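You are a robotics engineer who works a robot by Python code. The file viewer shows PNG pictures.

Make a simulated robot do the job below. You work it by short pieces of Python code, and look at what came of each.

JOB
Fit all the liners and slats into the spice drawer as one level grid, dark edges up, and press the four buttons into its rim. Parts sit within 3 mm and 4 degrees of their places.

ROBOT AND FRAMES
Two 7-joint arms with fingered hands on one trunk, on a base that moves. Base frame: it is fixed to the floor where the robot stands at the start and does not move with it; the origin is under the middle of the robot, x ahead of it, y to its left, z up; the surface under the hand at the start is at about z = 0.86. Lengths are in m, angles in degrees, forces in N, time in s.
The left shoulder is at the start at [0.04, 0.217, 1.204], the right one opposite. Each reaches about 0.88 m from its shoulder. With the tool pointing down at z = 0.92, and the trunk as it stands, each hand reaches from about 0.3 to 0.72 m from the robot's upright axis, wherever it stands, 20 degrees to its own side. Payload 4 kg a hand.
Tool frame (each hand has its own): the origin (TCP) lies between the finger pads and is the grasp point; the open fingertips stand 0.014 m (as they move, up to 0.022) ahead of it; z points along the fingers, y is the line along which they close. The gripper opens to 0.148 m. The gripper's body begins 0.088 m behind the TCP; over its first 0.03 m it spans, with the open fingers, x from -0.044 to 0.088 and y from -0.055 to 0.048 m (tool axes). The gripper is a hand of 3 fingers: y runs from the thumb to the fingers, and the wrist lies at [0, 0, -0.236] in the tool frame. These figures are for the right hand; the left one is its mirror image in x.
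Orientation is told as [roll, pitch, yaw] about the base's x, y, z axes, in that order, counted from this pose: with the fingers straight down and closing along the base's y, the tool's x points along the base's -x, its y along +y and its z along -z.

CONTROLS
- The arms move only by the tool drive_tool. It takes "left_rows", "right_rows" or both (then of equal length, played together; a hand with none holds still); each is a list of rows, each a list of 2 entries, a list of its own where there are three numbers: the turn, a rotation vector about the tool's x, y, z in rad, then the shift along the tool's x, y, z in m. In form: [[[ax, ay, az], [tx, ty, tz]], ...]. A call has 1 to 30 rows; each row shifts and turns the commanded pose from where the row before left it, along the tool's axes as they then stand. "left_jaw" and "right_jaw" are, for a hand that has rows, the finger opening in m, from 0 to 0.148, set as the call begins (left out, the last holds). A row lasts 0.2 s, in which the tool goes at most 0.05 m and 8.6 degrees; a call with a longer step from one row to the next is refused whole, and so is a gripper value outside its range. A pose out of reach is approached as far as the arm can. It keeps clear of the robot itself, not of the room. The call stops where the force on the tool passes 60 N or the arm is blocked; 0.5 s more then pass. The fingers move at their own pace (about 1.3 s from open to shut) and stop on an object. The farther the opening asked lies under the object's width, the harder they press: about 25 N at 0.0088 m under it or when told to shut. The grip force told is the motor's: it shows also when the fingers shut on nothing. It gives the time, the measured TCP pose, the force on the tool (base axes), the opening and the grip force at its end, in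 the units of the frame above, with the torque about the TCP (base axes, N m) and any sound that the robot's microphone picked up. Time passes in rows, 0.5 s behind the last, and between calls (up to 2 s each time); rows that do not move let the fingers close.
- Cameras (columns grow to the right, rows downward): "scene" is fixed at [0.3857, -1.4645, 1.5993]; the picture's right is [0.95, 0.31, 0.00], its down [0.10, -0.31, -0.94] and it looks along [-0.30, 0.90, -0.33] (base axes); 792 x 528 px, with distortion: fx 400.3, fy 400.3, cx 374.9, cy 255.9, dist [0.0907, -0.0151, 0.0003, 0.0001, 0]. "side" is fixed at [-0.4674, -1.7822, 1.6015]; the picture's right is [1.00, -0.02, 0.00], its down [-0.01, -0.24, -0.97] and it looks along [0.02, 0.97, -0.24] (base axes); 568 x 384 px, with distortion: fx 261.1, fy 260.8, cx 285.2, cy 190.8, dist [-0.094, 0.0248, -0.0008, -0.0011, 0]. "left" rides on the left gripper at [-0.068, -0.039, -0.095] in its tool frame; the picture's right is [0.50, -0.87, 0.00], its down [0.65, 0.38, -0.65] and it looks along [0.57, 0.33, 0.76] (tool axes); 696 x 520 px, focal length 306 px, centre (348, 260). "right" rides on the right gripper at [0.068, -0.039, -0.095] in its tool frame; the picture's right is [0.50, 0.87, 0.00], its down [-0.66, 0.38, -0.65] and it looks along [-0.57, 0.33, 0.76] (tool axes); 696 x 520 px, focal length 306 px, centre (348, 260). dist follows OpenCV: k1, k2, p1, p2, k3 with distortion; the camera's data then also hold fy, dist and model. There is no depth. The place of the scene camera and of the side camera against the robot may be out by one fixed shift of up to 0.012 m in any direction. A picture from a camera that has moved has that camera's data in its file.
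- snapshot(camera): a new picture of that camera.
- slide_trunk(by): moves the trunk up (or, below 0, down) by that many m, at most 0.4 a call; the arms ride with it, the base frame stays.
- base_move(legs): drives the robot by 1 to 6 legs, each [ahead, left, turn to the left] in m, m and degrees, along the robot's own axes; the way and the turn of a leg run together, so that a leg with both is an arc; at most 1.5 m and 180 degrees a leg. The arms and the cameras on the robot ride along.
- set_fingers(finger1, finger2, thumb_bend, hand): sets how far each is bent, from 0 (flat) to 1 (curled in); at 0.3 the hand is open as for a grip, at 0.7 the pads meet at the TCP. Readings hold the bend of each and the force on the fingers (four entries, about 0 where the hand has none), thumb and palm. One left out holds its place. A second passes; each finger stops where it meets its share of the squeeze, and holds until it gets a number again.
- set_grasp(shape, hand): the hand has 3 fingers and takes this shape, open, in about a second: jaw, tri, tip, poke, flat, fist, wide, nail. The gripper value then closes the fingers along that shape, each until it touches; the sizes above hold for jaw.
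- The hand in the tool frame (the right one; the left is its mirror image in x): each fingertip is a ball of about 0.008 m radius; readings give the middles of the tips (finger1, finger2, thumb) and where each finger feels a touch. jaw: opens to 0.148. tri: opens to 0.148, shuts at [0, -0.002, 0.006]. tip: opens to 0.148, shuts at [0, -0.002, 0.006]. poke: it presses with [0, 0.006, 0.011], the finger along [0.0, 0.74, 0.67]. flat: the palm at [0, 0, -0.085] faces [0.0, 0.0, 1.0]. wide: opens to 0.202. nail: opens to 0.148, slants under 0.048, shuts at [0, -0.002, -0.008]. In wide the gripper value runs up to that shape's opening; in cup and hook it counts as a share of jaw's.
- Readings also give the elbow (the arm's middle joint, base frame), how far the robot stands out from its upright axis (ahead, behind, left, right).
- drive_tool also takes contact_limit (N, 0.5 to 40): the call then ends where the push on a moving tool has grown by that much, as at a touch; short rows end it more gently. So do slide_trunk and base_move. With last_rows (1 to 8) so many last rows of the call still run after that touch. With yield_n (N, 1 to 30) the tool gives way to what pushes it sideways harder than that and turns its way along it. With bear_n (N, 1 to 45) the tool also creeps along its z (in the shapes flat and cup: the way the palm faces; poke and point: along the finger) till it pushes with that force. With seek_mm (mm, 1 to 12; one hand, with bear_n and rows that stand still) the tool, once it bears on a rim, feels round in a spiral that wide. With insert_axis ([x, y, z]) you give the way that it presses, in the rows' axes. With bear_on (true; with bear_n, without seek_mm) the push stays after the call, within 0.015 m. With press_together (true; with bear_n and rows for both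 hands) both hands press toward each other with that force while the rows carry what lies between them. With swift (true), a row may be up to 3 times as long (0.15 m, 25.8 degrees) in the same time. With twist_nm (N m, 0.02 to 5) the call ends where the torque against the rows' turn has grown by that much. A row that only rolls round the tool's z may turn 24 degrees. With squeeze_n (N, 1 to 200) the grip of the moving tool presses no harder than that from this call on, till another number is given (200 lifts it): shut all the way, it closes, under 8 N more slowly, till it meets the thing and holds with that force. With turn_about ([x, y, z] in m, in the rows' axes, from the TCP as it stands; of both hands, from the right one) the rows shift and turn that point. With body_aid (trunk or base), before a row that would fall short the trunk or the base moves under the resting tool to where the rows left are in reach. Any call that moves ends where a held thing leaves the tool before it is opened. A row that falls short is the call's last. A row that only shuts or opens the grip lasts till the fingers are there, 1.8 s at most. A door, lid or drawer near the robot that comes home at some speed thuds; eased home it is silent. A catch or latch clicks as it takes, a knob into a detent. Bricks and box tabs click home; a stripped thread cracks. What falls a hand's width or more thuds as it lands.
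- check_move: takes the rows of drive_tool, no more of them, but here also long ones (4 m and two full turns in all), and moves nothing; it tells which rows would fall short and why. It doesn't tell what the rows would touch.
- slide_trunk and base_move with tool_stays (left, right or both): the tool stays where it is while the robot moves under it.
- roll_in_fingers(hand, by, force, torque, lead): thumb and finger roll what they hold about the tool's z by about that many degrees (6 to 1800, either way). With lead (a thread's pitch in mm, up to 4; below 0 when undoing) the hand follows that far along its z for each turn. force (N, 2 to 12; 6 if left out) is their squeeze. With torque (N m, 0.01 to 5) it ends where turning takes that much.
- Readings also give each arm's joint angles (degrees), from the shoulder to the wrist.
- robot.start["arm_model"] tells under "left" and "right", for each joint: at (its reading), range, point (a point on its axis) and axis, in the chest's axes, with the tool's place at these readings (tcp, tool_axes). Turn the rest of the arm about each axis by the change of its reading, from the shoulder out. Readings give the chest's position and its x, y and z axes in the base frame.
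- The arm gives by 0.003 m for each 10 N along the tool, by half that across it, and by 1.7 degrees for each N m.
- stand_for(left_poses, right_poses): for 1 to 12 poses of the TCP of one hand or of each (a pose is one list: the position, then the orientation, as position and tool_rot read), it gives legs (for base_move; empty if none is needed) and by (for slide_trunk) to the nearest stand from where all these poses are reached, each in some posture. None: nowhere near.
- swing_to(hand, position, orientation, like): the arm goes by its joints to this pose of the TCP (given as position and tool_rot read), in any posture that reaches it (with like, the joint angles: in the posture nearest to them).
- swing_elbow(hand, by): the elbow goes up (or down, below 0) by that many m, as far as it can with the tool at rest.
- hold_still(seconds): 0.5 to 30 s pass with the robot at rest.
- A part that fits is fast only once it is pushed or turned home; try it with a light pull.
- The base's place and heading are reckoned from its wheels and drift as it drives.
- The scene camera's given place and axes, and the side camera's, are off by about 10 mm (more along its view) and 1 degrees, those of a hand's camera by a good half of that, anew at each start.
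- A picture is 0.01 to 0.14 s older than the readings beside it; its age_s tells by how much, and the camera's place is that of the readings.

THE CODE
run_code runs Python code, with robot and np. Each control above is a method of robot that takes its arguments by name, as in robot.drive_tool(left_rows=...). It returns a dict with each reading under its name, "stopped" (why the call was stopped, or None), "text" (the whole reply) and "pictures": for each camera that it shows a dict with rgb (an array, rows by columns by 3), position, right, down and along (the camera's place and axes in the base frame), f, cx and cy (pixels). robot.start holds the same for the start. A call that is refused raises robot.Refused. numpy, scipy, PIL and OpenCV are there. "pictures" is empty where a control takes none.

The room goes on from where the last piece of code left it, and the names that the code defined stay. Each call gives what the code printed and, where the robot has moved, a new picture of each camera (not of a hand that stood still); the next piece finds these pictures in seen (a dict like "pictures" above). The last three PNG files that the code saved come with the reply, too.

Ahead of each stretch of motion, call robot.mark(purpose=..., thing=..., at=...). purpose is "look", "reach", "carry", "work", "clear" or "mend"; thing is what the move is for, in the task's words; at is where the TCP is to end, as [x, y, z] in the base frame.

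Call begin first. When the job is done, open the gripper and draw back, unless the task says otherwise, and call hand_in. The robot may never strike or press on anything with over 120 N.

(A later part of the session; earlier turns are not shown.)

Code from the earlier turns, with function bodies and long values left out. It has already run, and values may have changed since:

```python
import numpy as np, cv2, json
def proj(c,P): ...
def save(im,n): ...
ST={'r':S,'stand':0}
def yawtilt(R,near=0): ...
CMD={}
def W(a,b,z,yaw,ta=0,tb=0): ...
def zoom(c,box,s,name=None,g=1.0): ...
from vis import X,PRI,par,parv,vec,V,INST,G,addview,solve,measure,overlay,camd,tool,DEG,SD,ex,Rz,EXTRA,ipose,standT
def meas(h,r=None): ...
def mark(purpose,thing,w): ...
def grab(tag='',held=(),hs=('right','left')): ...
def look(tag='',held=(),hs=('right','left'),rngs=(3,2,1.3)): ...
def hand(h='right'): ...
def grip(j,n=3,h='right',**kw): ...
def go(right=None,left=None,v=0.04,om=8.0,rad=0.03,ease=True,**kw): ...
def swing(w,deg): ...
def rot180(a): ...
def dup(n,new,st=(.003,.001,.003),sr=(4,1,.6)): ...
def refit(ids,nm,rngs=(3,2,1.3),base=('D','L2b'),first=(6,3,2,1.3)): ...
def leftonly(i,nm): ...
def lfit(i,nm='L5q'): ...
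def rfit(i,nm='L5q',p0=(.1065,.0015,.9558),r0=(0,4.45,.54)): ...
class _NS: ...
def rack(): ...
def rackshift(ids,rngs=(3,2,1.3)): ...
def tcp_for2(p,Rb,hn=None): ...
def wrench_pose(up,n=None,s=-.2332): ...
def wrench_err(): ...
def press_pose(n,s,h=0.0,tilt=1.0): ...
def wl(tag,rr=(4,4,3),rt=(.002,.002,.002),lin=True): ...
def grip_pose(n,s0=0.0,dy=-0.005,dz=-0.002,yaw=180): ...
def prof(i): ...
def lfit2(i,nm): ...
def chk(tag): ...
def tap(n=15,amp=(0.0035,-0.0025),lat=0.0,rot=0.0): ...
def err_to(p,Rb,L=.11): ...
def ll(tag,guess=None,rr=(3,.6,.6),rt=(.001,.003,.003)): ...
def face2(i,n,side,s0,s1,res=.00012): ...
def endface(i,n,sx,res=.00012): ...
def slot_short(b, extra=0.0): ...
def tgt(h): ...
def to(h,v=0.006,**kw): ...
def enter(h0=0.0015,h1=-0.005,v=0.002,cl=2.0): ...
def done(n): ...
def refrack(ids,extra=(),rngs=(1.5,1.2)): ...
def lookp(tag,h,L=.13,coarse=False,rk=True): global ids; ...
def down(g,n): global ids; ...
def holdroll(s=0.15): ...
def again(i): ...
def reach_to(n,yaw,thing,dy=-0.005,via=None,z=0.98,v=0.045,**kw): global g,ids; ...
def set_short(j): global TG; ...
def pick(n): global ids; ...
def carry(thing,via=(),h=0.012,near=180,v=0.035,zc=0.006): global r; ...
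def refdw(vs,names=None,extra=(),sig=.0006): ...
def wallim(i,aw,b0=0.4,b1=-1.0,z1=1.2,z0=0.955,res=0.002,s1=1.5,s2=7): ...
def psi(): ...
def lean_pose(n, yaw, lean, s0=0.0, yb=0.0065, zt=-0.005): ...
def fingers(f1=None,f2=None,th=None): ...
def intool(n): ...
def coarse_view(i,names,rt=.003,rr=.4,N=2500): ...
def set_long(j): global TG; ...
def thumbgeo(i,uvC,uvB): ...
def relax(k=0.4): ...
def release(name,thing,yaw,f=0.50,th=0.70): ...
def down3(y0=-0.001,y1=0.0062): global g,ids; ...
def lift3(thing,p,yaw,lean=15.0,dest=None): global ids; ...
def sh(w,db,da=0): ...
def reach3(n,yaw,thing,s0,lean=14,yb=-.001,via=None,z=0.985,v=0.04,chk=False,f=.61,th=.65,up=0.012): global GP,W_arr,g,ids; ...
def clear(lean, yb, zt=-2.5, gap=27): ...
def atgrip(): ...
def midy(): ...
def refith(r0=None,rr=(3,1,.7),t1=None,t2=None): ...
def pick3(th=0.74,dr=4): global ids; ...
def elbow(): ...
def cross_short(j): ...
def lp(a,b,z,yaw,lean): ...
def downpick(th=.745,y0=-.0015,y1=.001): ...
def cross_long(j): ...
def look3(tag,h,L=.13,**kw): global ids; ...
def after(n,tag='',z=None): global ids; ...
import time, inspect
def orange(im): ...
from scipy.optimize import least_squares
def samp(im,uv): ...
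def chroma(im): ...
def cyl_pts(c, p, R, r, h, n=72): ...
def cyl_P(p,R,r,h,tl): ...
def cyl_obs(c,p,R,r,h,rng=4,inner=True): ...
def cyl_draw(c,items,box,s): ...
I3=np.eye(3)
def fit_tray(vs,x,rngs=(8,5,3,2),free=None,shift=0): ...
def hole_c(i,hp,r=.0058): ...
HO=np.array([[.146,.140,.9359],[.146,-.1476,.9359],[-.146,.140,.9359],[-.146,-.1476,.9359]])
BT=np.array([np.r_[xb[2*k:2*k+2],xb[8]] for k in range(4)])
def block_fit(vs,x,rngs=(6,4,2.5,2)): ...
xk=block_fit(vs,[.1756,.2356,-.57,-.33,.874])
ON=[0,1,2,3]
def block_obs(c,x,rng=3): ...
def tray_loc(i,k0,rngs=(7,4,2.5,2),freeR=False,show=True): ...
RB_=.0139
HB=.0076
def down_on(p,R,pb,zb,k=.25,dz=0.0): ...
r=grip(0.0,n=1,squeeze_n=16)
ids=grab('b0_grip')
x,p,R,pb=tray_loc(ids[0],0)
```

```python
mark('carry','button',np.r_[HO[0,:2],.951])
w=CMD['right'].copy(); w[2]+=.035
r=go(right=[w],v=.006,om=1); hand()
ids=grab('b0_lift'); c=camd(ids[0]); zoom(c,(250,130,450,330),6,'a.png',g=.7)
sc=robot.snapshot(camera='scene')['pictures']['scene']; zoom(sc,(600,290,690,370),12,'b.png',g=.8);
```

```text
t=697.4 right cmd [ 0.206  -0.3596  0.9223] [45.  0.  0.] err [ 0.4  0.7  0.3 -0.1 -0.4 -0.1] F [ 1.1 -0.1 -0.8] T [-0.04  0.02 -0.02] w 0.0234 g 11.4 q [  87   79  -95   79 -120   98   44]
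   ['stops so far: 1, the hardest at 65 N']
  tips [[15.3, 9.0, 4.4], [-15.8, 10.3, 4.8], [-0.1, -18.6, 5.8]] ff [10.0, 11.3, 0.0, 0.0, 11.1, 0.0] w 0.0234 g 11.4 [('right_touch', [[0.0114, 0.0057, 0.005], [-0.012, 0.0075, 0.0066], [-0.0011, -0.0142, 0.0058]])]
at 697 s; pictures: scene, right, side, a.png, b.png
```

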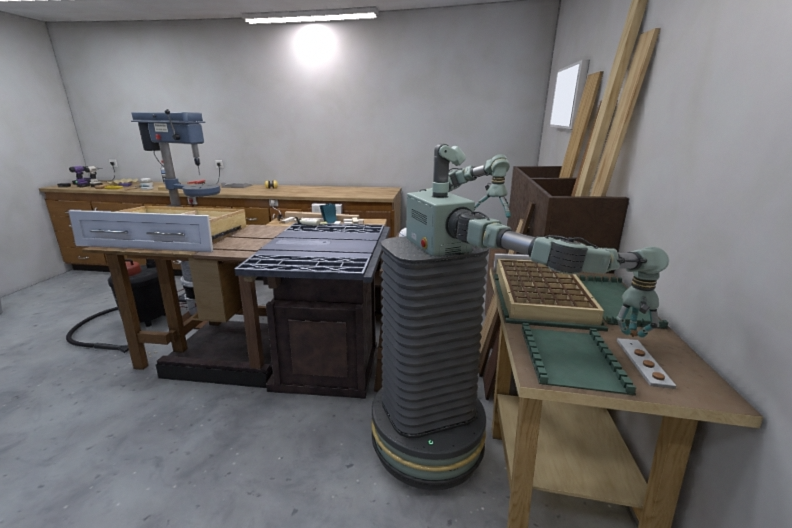

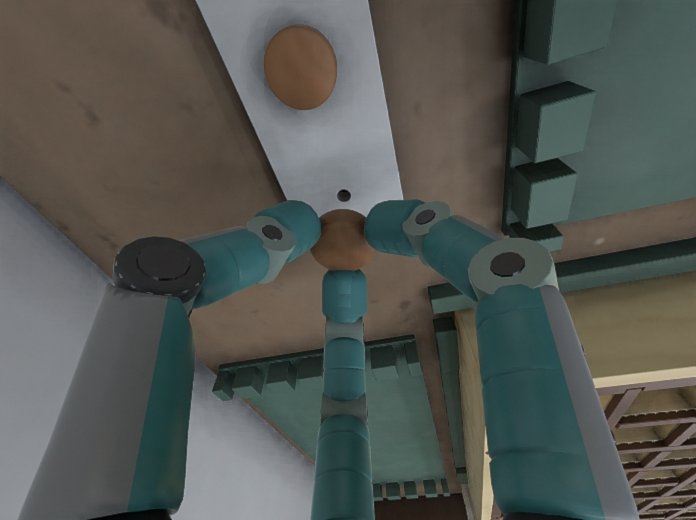

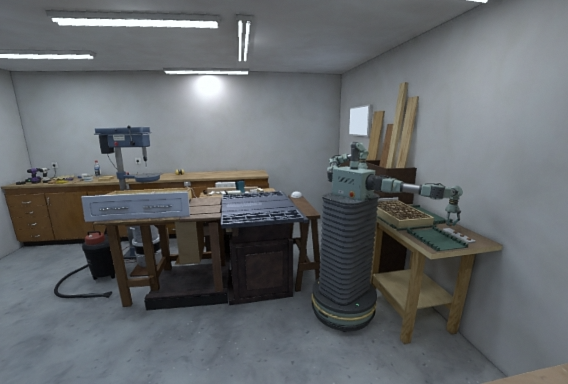

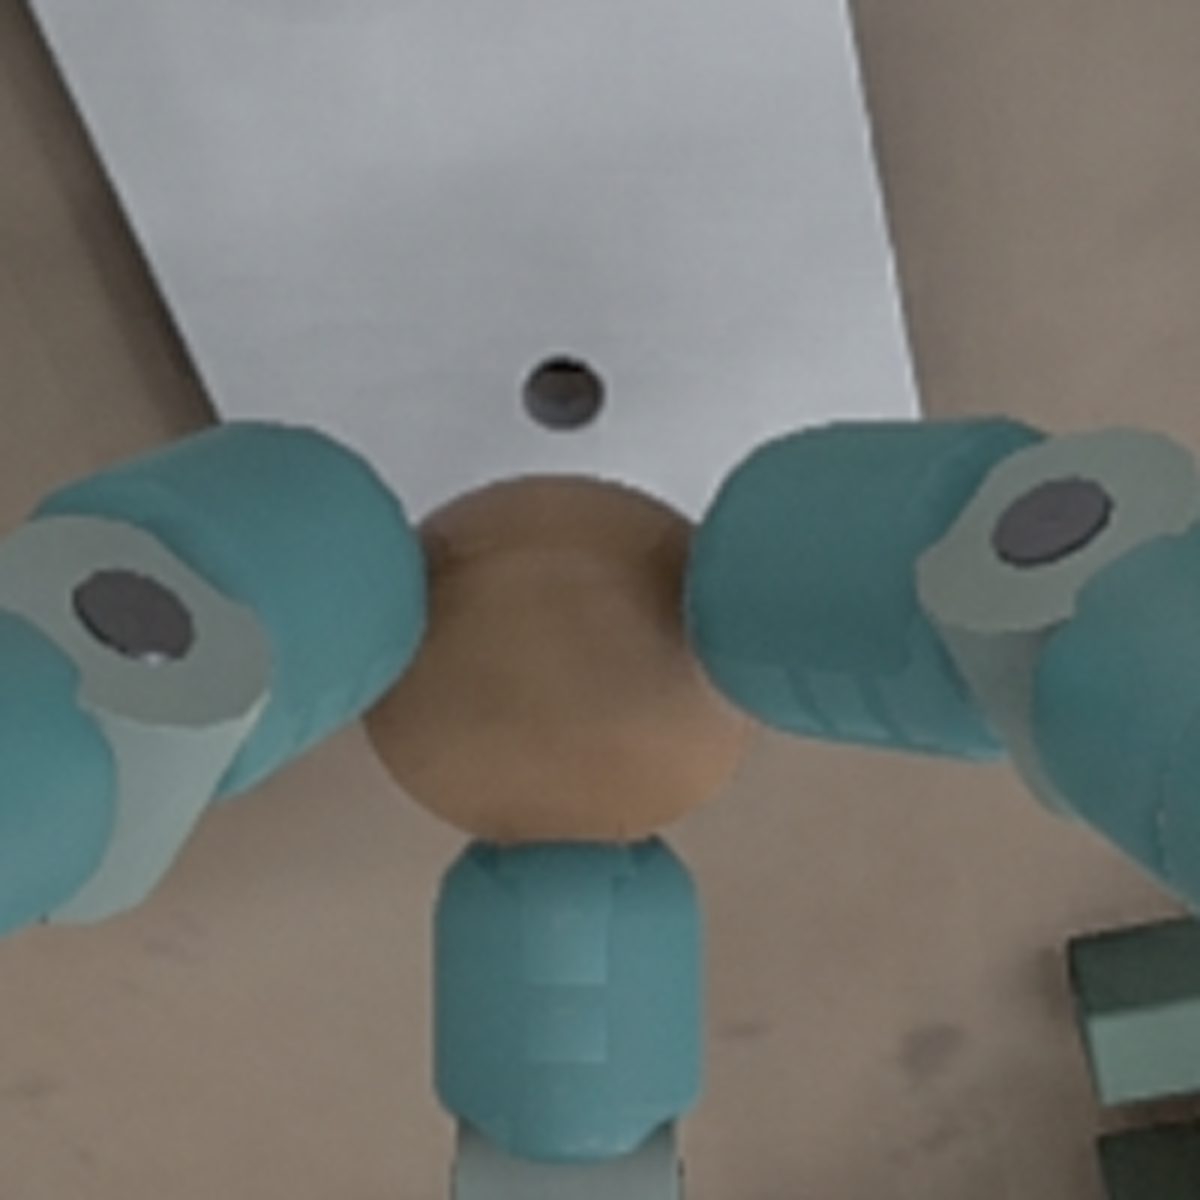

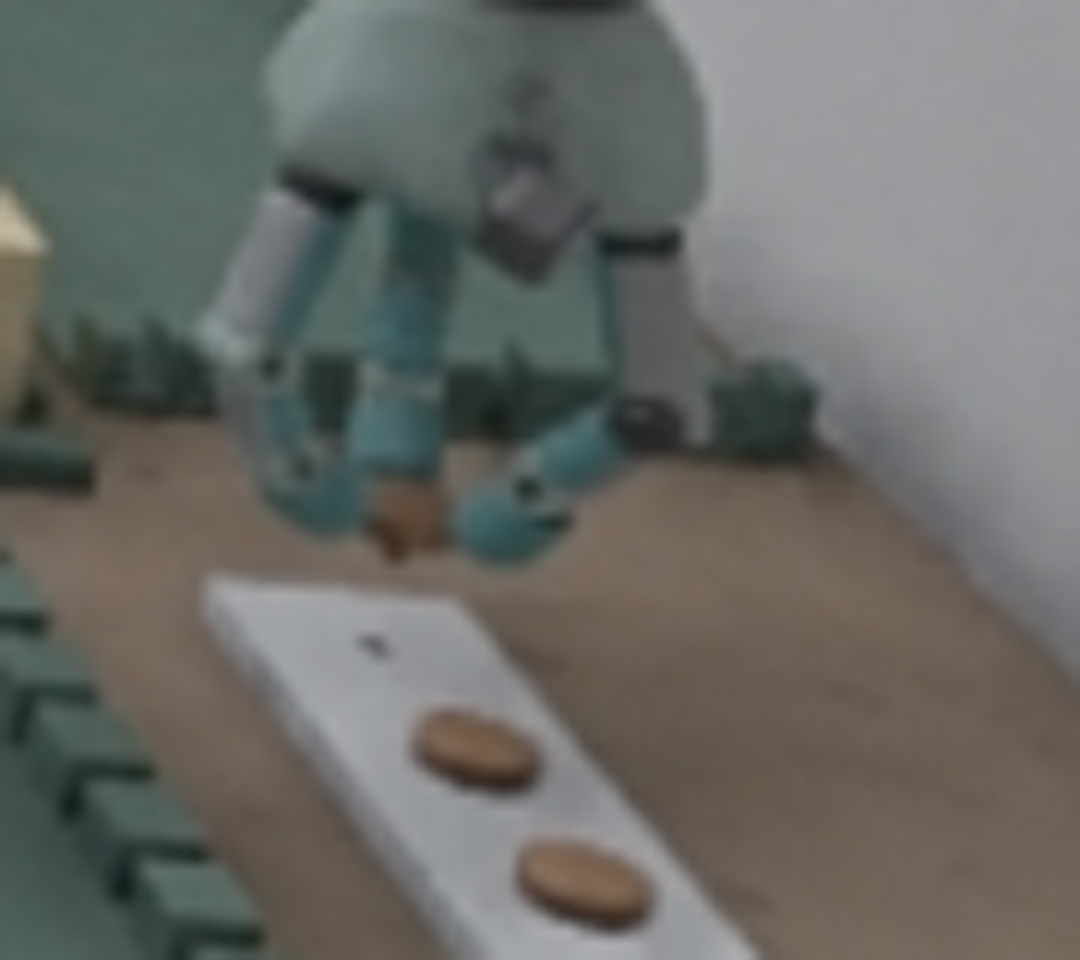

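```python
ON=[1,2,3]
BH=dict(p=R.T@(pb-p),R=R.T.copy()); print(BH['p'])
def carry_path(h,yaw=45,zh=.976,via=None):
    c0=CMD['right']; P=[W(c0[0],c0[1],.975,c0[3]),W(.19,-.29,1.005,c0[3])]
    if via is not None: P.append(via)
    d=HO[h,:2]-P[-1][:2]; d/=np.linalg.norm(d)
    return P+[W(*(HO[h,:2]-.02*d),1.005,yaw),W(*HO[h,:2],zh+.012,yaw),W(*HO[h,:2],zh,yaw)]
pp=carry_path(0); r=go(right=pp,v=.04,om=5,rad=.03,still=1); hand()
ids=look('b0_over',rngs=(6,4,3,2.5,2,1.5,1.3))
save(overlay(ids[0]),'a.png'); save(overlay(ids[1],(300,220,560,420),5),'b.png')
```

```text
[-0.0005  0.      0.005 ]
t=702.1 right cmd [0.146 0.14  0.976] [45.  0.  0.] err [-0.9 -2.8 -2.1 -0.2  0.1  0.1] F [ 0.3 -0.3 -0.3] T [-0.01 -0.06 -0.02] w 0.0233 g 11.0 q [  91   21  -89   68 -126  111   85]
   ['stops so far: 1, the hardest at 65 N']
  tips [[15.3, 9.0, 4.4], [-16.4, 8.8, 6.6], [-0.1, -18.6, 5.8]] ff [8.5, 11.1, 0.0, 0.0, 12.2, 0.1] w 0.0233 g 11.0 [('right_touch', [[0.0121, 0.0061, 0.0044], [-0.0122, 0.0061, 0.0052], [-0.001, -0.0136, 0.0065]])]
view 464 right n 970 med 0.24 >1px 0.05 dt [-0.5 -0.  -0.3] dr [ 0.06 -0.07  0.02] 
view 465 left n 1247 med 0.14 >1px 0.02 dt [ 0.4 -0.4 -0.6] dr [-0.   -0.03 -0.05] 
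  right at [0.1462 0.1386 0.9747] [44.73  0.09  0.  ] moved est by [ 0.2 -1.4 -1.3] [-0.27  0.09  0.  ]
  left at [-0.1693  0.3613  1.1299] [145.94  -0.24  -0.18] moved est by [-0.3  0.3 -0. ] [ 0.02 -0.02 -0.  ]
at 702 s; pictures: scene, right, side, a.png, b.png
```

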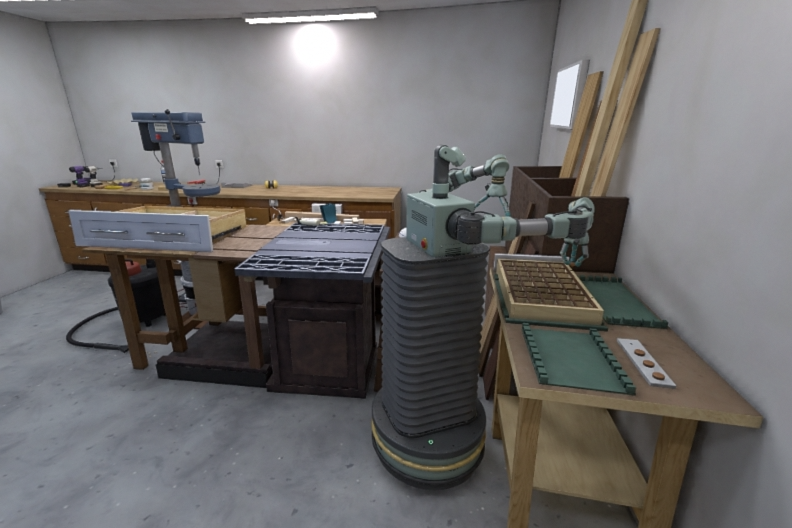

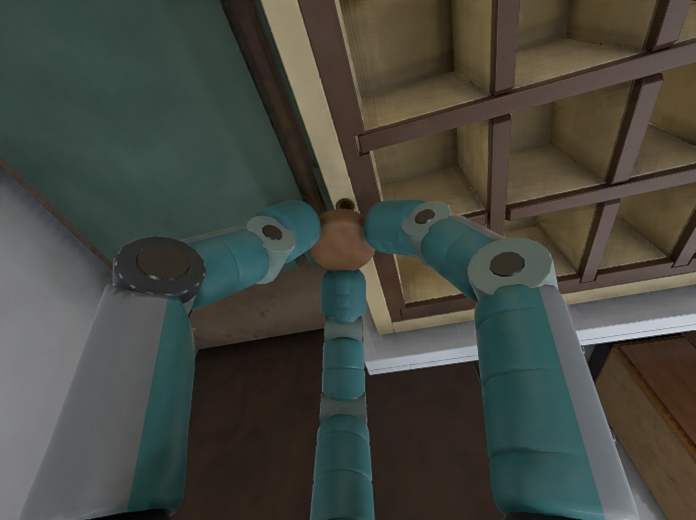

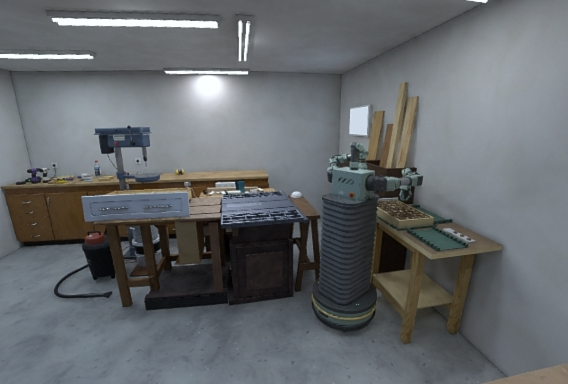

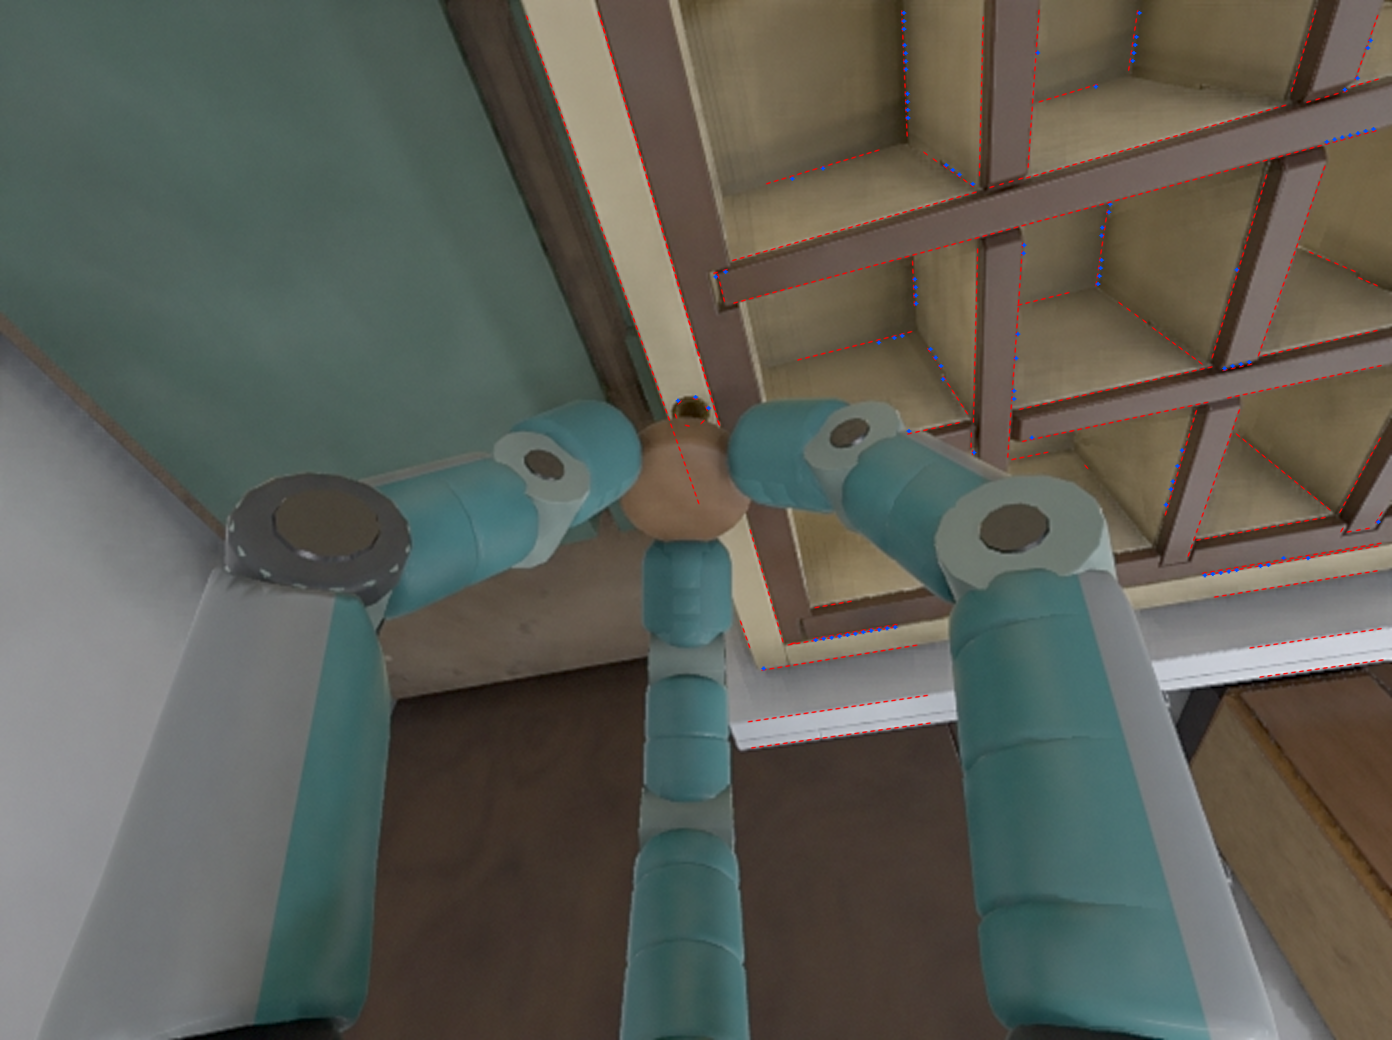

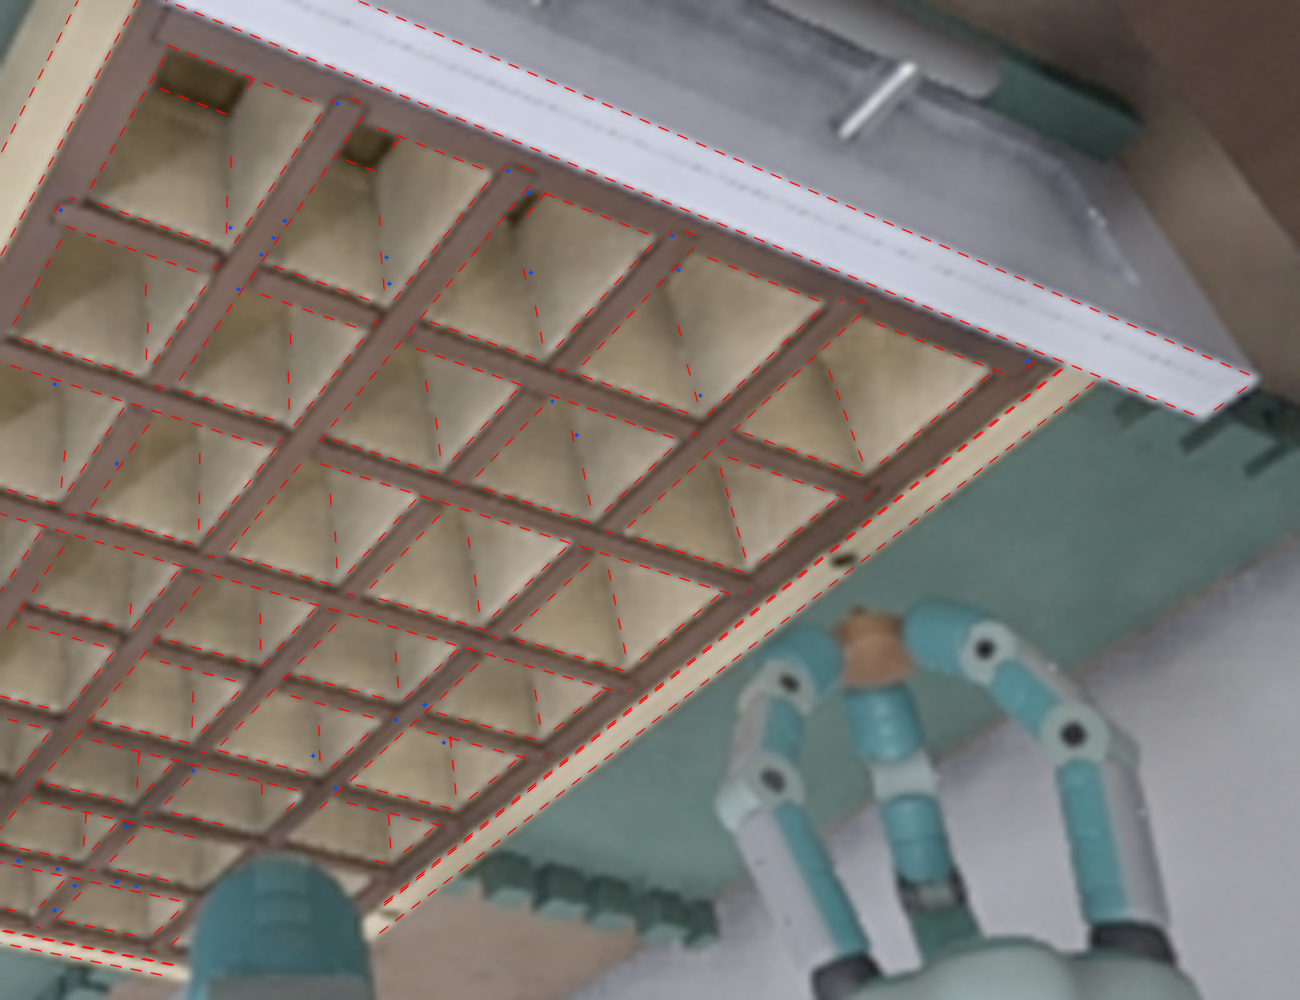

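```python
SL=.008
def bpose(i):
    p,R=tool(i); return p+R@BH['p'],R@BH['R']
def bdraw(i,pb,Rb,half,s,h=None,g=.75):
    c=camd(i); u=proj(c,pb-.008*Rb[:,2]); box=np.array([u[0]-half,u[1]-half,u[0]+half,u[1]+half]).astype(int)
    im=zoom(c,box,s,g=g).copy(); o,i_=cyl_pts(c,pb,Rb,RB_,HB); P=[cyl_P(pb,Rb,RB_,HB,o+i_)]
    th=np.arange(24)*np.pi/12; ring=np.c_[np.cos(th),np.sin(th),0*th]
    f=lambda uv: tuple(int(round(x*16)) for x in (uv-box[:2]+.5)*s-.5)
    for uv in proj(c,P[0]): cv2.circle(im,f(uv),18,(255,0,0),-1,cv2.LINE_AA,4)
    for uv in proj(c,pb-(HB+SL)*Rb[:,2]+.003*ring@Rb.T): cv2.circle(im,f(uv),18,(0,255,0),-1,cv2.LINE_AA,4)
    if h is not None:
        for uv in proj(c,HO[h]+[0,0,.0003]+.0045*ring): cv2.circle(im,f(uv),18,(0,80,255),-1,cv2.LINE_AA,4)
    return im
def bshow(h):
    pb,Rb=bpose(ids[0]); e=pb-(HB+SL)*Rb[:,2]-HO[h]
    print('stem tip - hole',(e*1e3).round(2),'top over rim %.2f'%((pb[2]-HO[h,2])*1e3),'tilt',(Rb[:2,2]/DEG).round(2))
    save(np.hstack([bdraw(ids[0],pb,Rb,50,7,h),bdraw(ids[1],pb,Rb,25,14,h)]),'a.png'); return e
e=bshow(0)
```

```text
stem tip - hole [ 0.5  -0.92 18.27] top over rim 33.87 tilt [ 0.09 -0.35]
at 702 s; pictures: a.png
```

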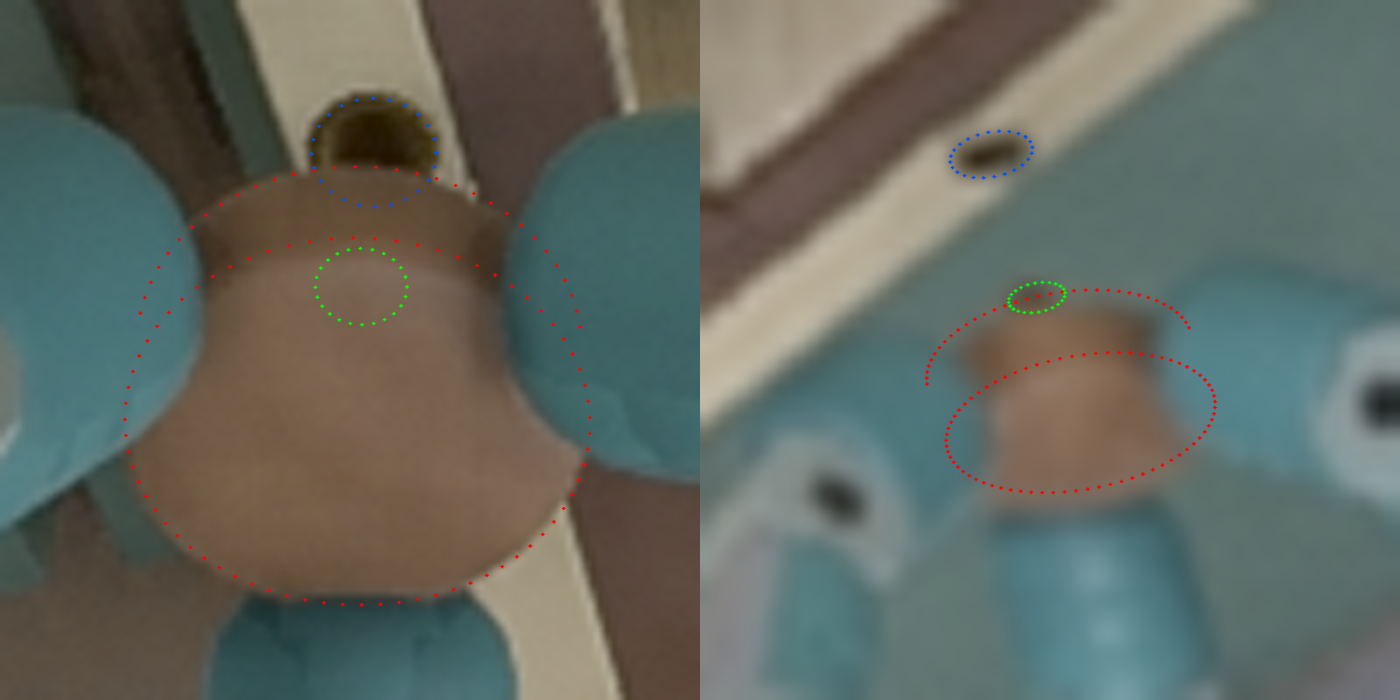

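```python
p,R=tool(ids[0]); tips=np.array(ST['r']['right_fingertips']); Pw=p+tips@R.T
def tipdraw(i,half,s):
    c=camd(i); u=proj(c,p+R@[0,0,.005]); box=np.array([u[0]-half,u[1]-half,u[0]+half,u[1]+half]).astype(int)
    im=cv2.resize(c['rgb'][box[1]:box[3],box[0]:box[2]],None,fx=s,fy=s,interpolation=cv2.INTER_LANCZOS4); im=((im/255.)**.7*255).astype(np.uint8)
    f=lambda uv: tuple(int(round(x*16)) for x in (uv-box[:2]+.5)*s-.5)
    for q in Pw:
        d=q-c['position']; d/=np.linalg.norm(d); e1=np.cross(d,[0,0,1]); e1/=np.linalg.norm(e1); e2=np.cross(d,e1)
        for t in np.arange(36)*np.pi/18: cv2.circle(im,f(proj(c,q+.008*(np.cos(t)*e1+np.sin(t)*e2))),16,(255,255,0),-1,cv2.LINE_AA,4)
    return im
save(np.hstack([tipdraw(ids[0],70,5),tipdraw(ids[1],25,14)]),'a.png')
for k in ('left','right'): print({n:round(float(X[n]),5) for n in X if n.startswith(k[0]+'c') or n.startswith('cam') or n.startswith(k)})
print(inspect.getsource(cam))
```

```text
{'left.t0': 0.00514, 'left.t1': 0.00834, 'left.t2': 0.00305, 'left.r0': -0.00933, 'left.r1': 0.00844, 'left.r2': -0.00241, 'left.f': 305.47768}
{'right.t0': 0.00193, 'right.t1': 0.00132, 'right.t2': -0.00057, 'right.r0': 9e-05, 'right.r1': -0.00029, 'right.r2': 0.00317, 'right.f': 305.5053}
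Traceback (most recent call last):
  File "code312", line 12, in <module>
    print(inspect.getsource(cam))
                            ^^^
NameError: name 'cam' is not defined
at 702 s; pictures: a.png
```

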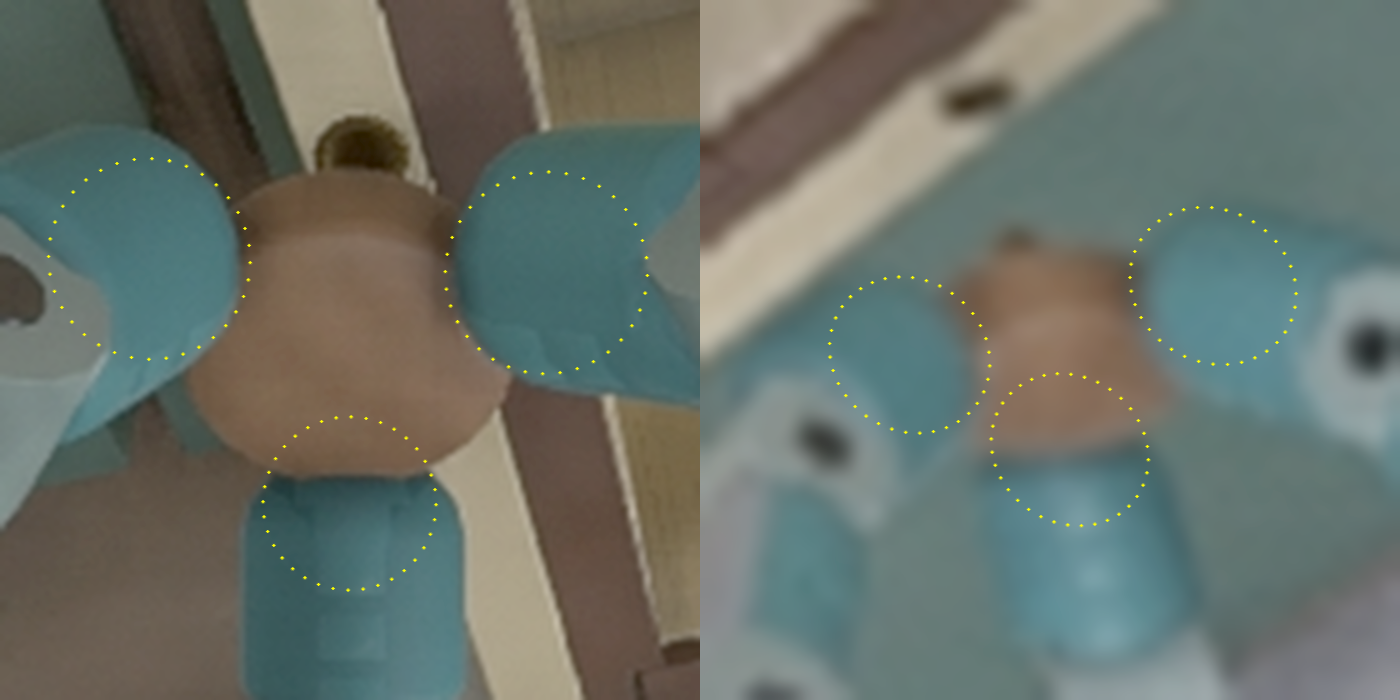

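```python
def bto(h,ztip,k=1.0,bias=(0,0),v=.004,**kw):
    pb,Rb=bpose(ids[0]); e=pb-(HB+SL)*Rb[:,2]-HO[h]-np.r_[bias,ztip]
    w=CMD['right'].copy(); w[:2]-=k*e[:2]; w[2]-=e[2]
    kw.setdefault('contact_limit',3); kw.setdefault('still',1)
    return go(right=[w],v=v,om=1,**kw)
r=bto(0,.004,k=.7,bias=(0,.0003)); hand()
ids=look('b0_near',rngs=(3,2.5,2,1.5,1.3)); e=bshow(0)
```

```text
t=703.6 right cmd [0.1458 0.1394 0.9605] [44.73  0.09  0.  ] err [ 1.4  0.3  0.   0.  -0.   0.1] F [0.5 0.4 0. ] T [-0.01  0.   -0.03] w 0.0233 g 10.6 q [  89   21  -89   67 -126  110   85]
   ['stops so far: 1, the hardest at 65 N']
  tips [[15.3, 9.0, 4.4], [-16.4, 8.8, 6.6], [-0.1, -18.6, 5.8]] ff [8.4, 11.1, 0.0, 0.1, 12.1, 0.1] w 0.0233 g 10.6 [('right_touch', [[0.0119, 0.0056, 0.0053], [-0.0128, 0.0058, 0.0063], [-0.0013, -0.0136, 0.0052]])]
view 466 right n 935 med 0.24 >1px 0.05 dt [ 1.  -0.2  0.7] dr [-0.02 -0.1  -0.08] 
view 467 left n 1241 med 0.14 >1px 0.02 dt [ 0.4 -0.3 -0.6] dr [-0.   -0.03 -0.05] 
  right at [0.1465 0.1401 0.9618] [44.69  0.06  0.04] moved est by [0.7 0.7 1.3] [-0.04 -0.03  0.03]
  left at [-0.1693  0.3614  1.1299] [145.93  -0.24  -0.18] moved est by [-0.   0.1 -0. ] [-0.01  0.   -0.01]
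stem tip - hole [0.84 0.63 5.31] top over rim 20.91 tilt [ 0.13 -0.32]
at 704 s; pictures: scene, right, side, a.png
```

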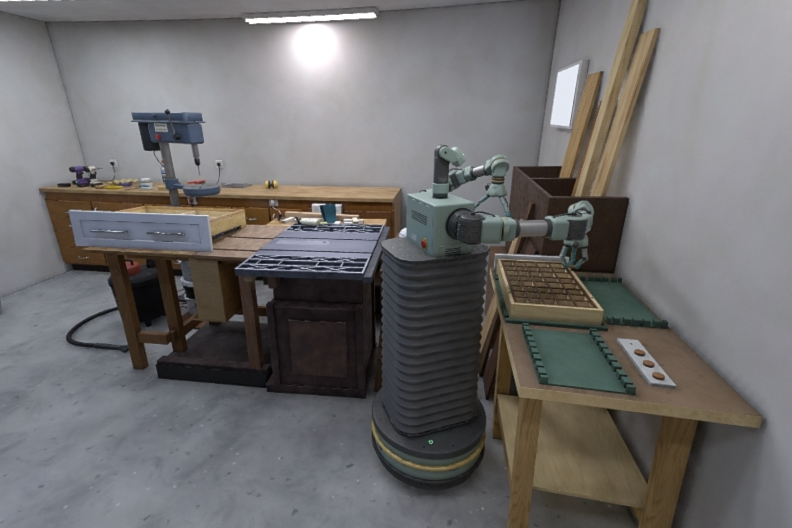

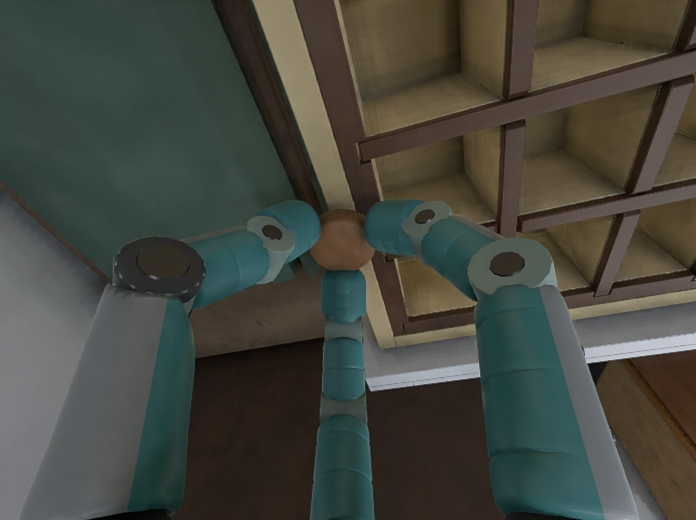

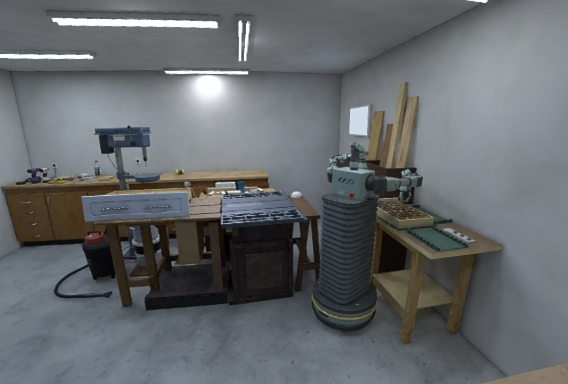

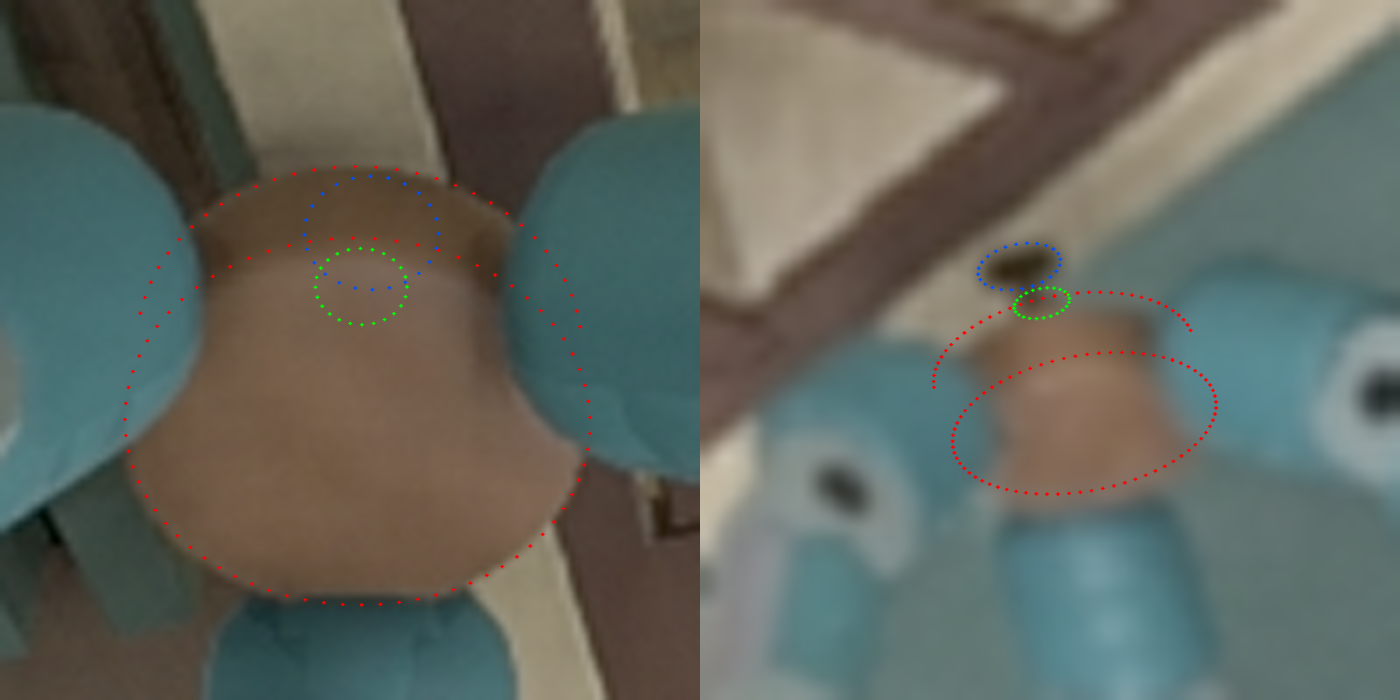

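```python
r=bto(0,-.008,k=.5,v=.002,contact_limit=4); hand()
ids=look('b0_in',rngs=(3,2.5,2,1.5,1.3)); e=bshow(0)
```

```text
t=706.2 right cmd [0.1461 0.1398 0.9485] [44.69  0.06  0.04] err [ 1.2 -0.3 -0.5  0.1 -0.1  0.1] F [-3.  -0.8  0.6] T [ 0.03 -0.    0.  ] w 0.0236 g 15.8 q [  88   21  -89   67 -127  109   86]
   ['stops so far: 1, the hardest at 65 N']
  tips [[15.3, 9.0, 4.4], [-16.4, 8.8, 6.6], [-0.1, -18.6, 5.8]] ff [12.2, 14.4, 0.0, 0.0, 15.1, 0.0] w 0.0236 g 15.8 [('right_touch', [[0.0121, 0.0061, 0.0049], [-0.0134, 0.0053, 0.0054], [-0.0013, -0.0141, 0.0051]])]
view 468 right n 881 med 0.23 >1px 0.07 dt [0.1 0.7 0.3] dr [ 0.03 -0.01 -0.06] 
view 469 left n 1216 med 0.14 >1px 0.02 dt [ 0.4 -0.3 -0.6] dr [-0.   -0.04 -0.05] 
  right at [0.1465 0.1398 0.9483] [44.64 -0.    0.04] moved est by [ 0.4 -0.  -0.2] [-0.05 -0.06 -0.  ]
  left at [-0.1697  0.3615  1.13  ] [145.93  -0.24  -0.21] moved est by [-0.3  0.   0.1] [-0.   -0.   -0.02]
stem tip - hole [ 0.8   0.27 -8.15] top over rim 7.45 tilt [ 0.12 -0.26]
at 706 s; pictures: scene, right, side, a.png
```

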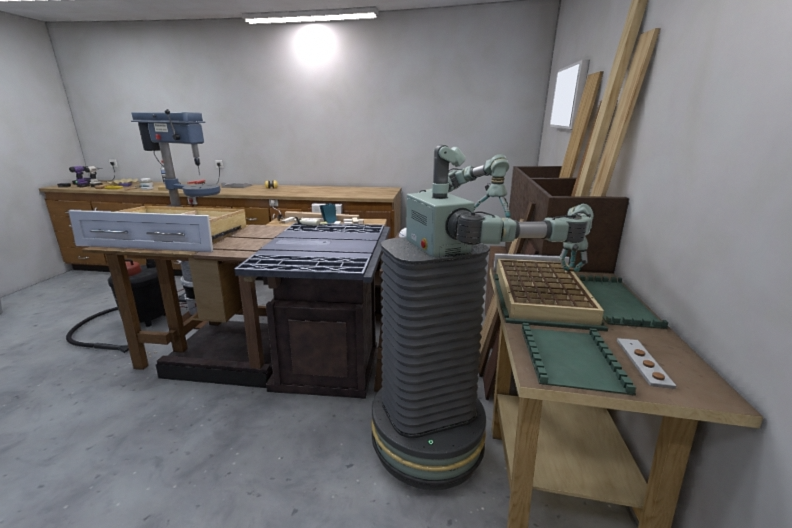

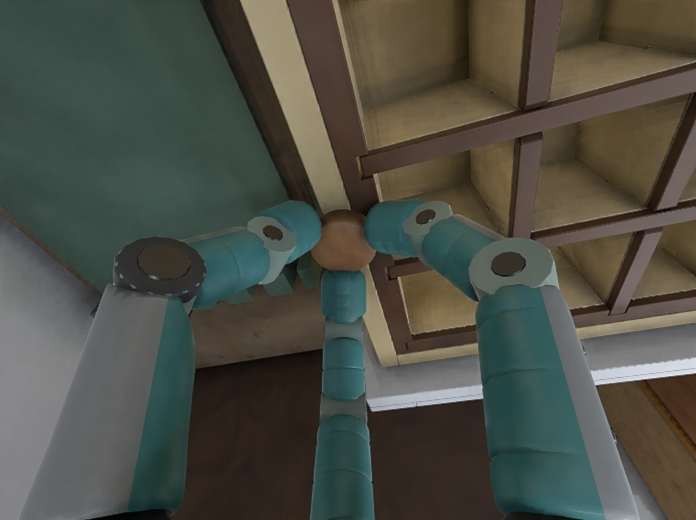

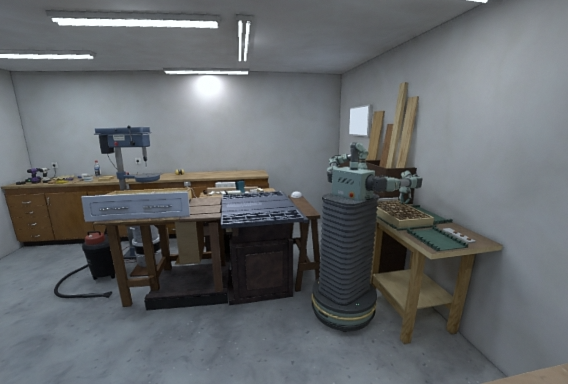

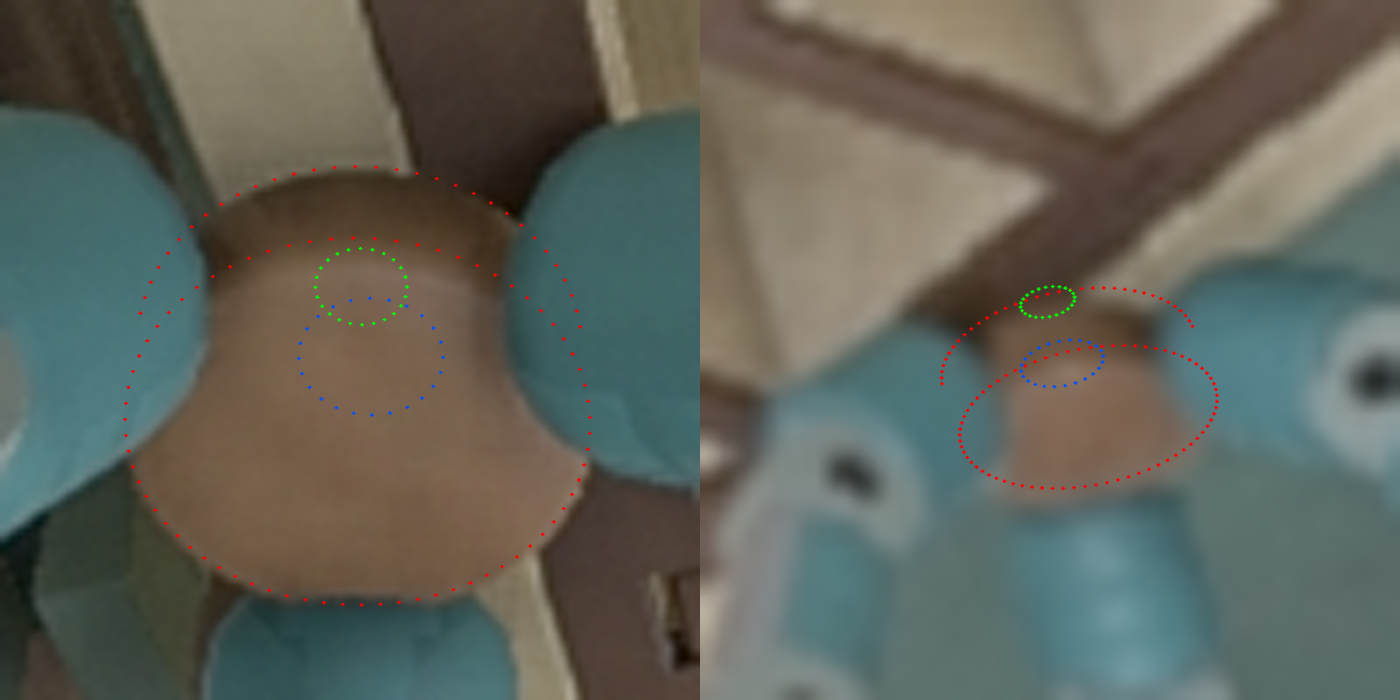

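```python
mark('work','button',np.r_[HO[0,:2],.946])
w=CMD['right'].copy(); w[0]-=.0007; w[2]-=.011
r=go(right=[w],v=.0015,om=1,contact_limit=20,still=0); hand(); print([l for l in r['text'].split('\n') if 'sound' in l or 'heard' in l or 'click' in l])
ids=look('b0_press',rngs=(5,3,2.5,2,1.5,1.3)); e=bshow(0)
```

```text
t=708.5 right cmd [0.1458 0.1398 0.9373] [44.64 -0.    0.04] err [ 0.1 -0.5 10.8  0.   0.6 -0.5] F [-0.4 -1.2 18.6] T [ 0.06 -0.06 -0.06] w 0.024 g 15.5 q [  88   21  -89   68 -127  108   87]
   ['heard: snap', 'stops so far: 1, the hardest at 65 N']
  tips [[15.3, 9.0, 4.4], [-15.4, 9.0, 4.9], [-0.4, -19.0, 4.8]] ff [15.2, 23.1, 0.0, 0.1, 19.5, 0.0] w 0.024 g 15.5 [('right_touch', [[0.0125, 0.0059, 0.0049], [-0.0135, 0.0065, 0.0076], [-0.0012, -0.0135, 0.0053]])]
['heard: snap']
view 470 right n 928 med 0.22 >1px 0.08 dt [-0.1  1.2 -0.2] dr [ 0.09 -0.02 -0.04] 
view 471 left n 1214 med 0.14 >1px 0.02 dt [ 0.2  0.3 -0.2] dr [-0.    0.01 -0.06] 
  right at [0.1458 0.1401 0.9471] [44.54  0.5  -0.57] moved est by [-0.2  0.8 -1. ] [-0.11 -0.05 -0.16]
  left at [-0.1705  0.3611  1.1298] [145.94  -0.26  -0.27] moved est by [-0.9 -0.4 -0.1] [ 0.   -0.02 -0.06]
stem tip - hole [ 0.29  0.75 -9.36] top over rim 6.24 tilt [-0.49 -0.76]
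at 709 s; pictures: scene, side, a.png
```

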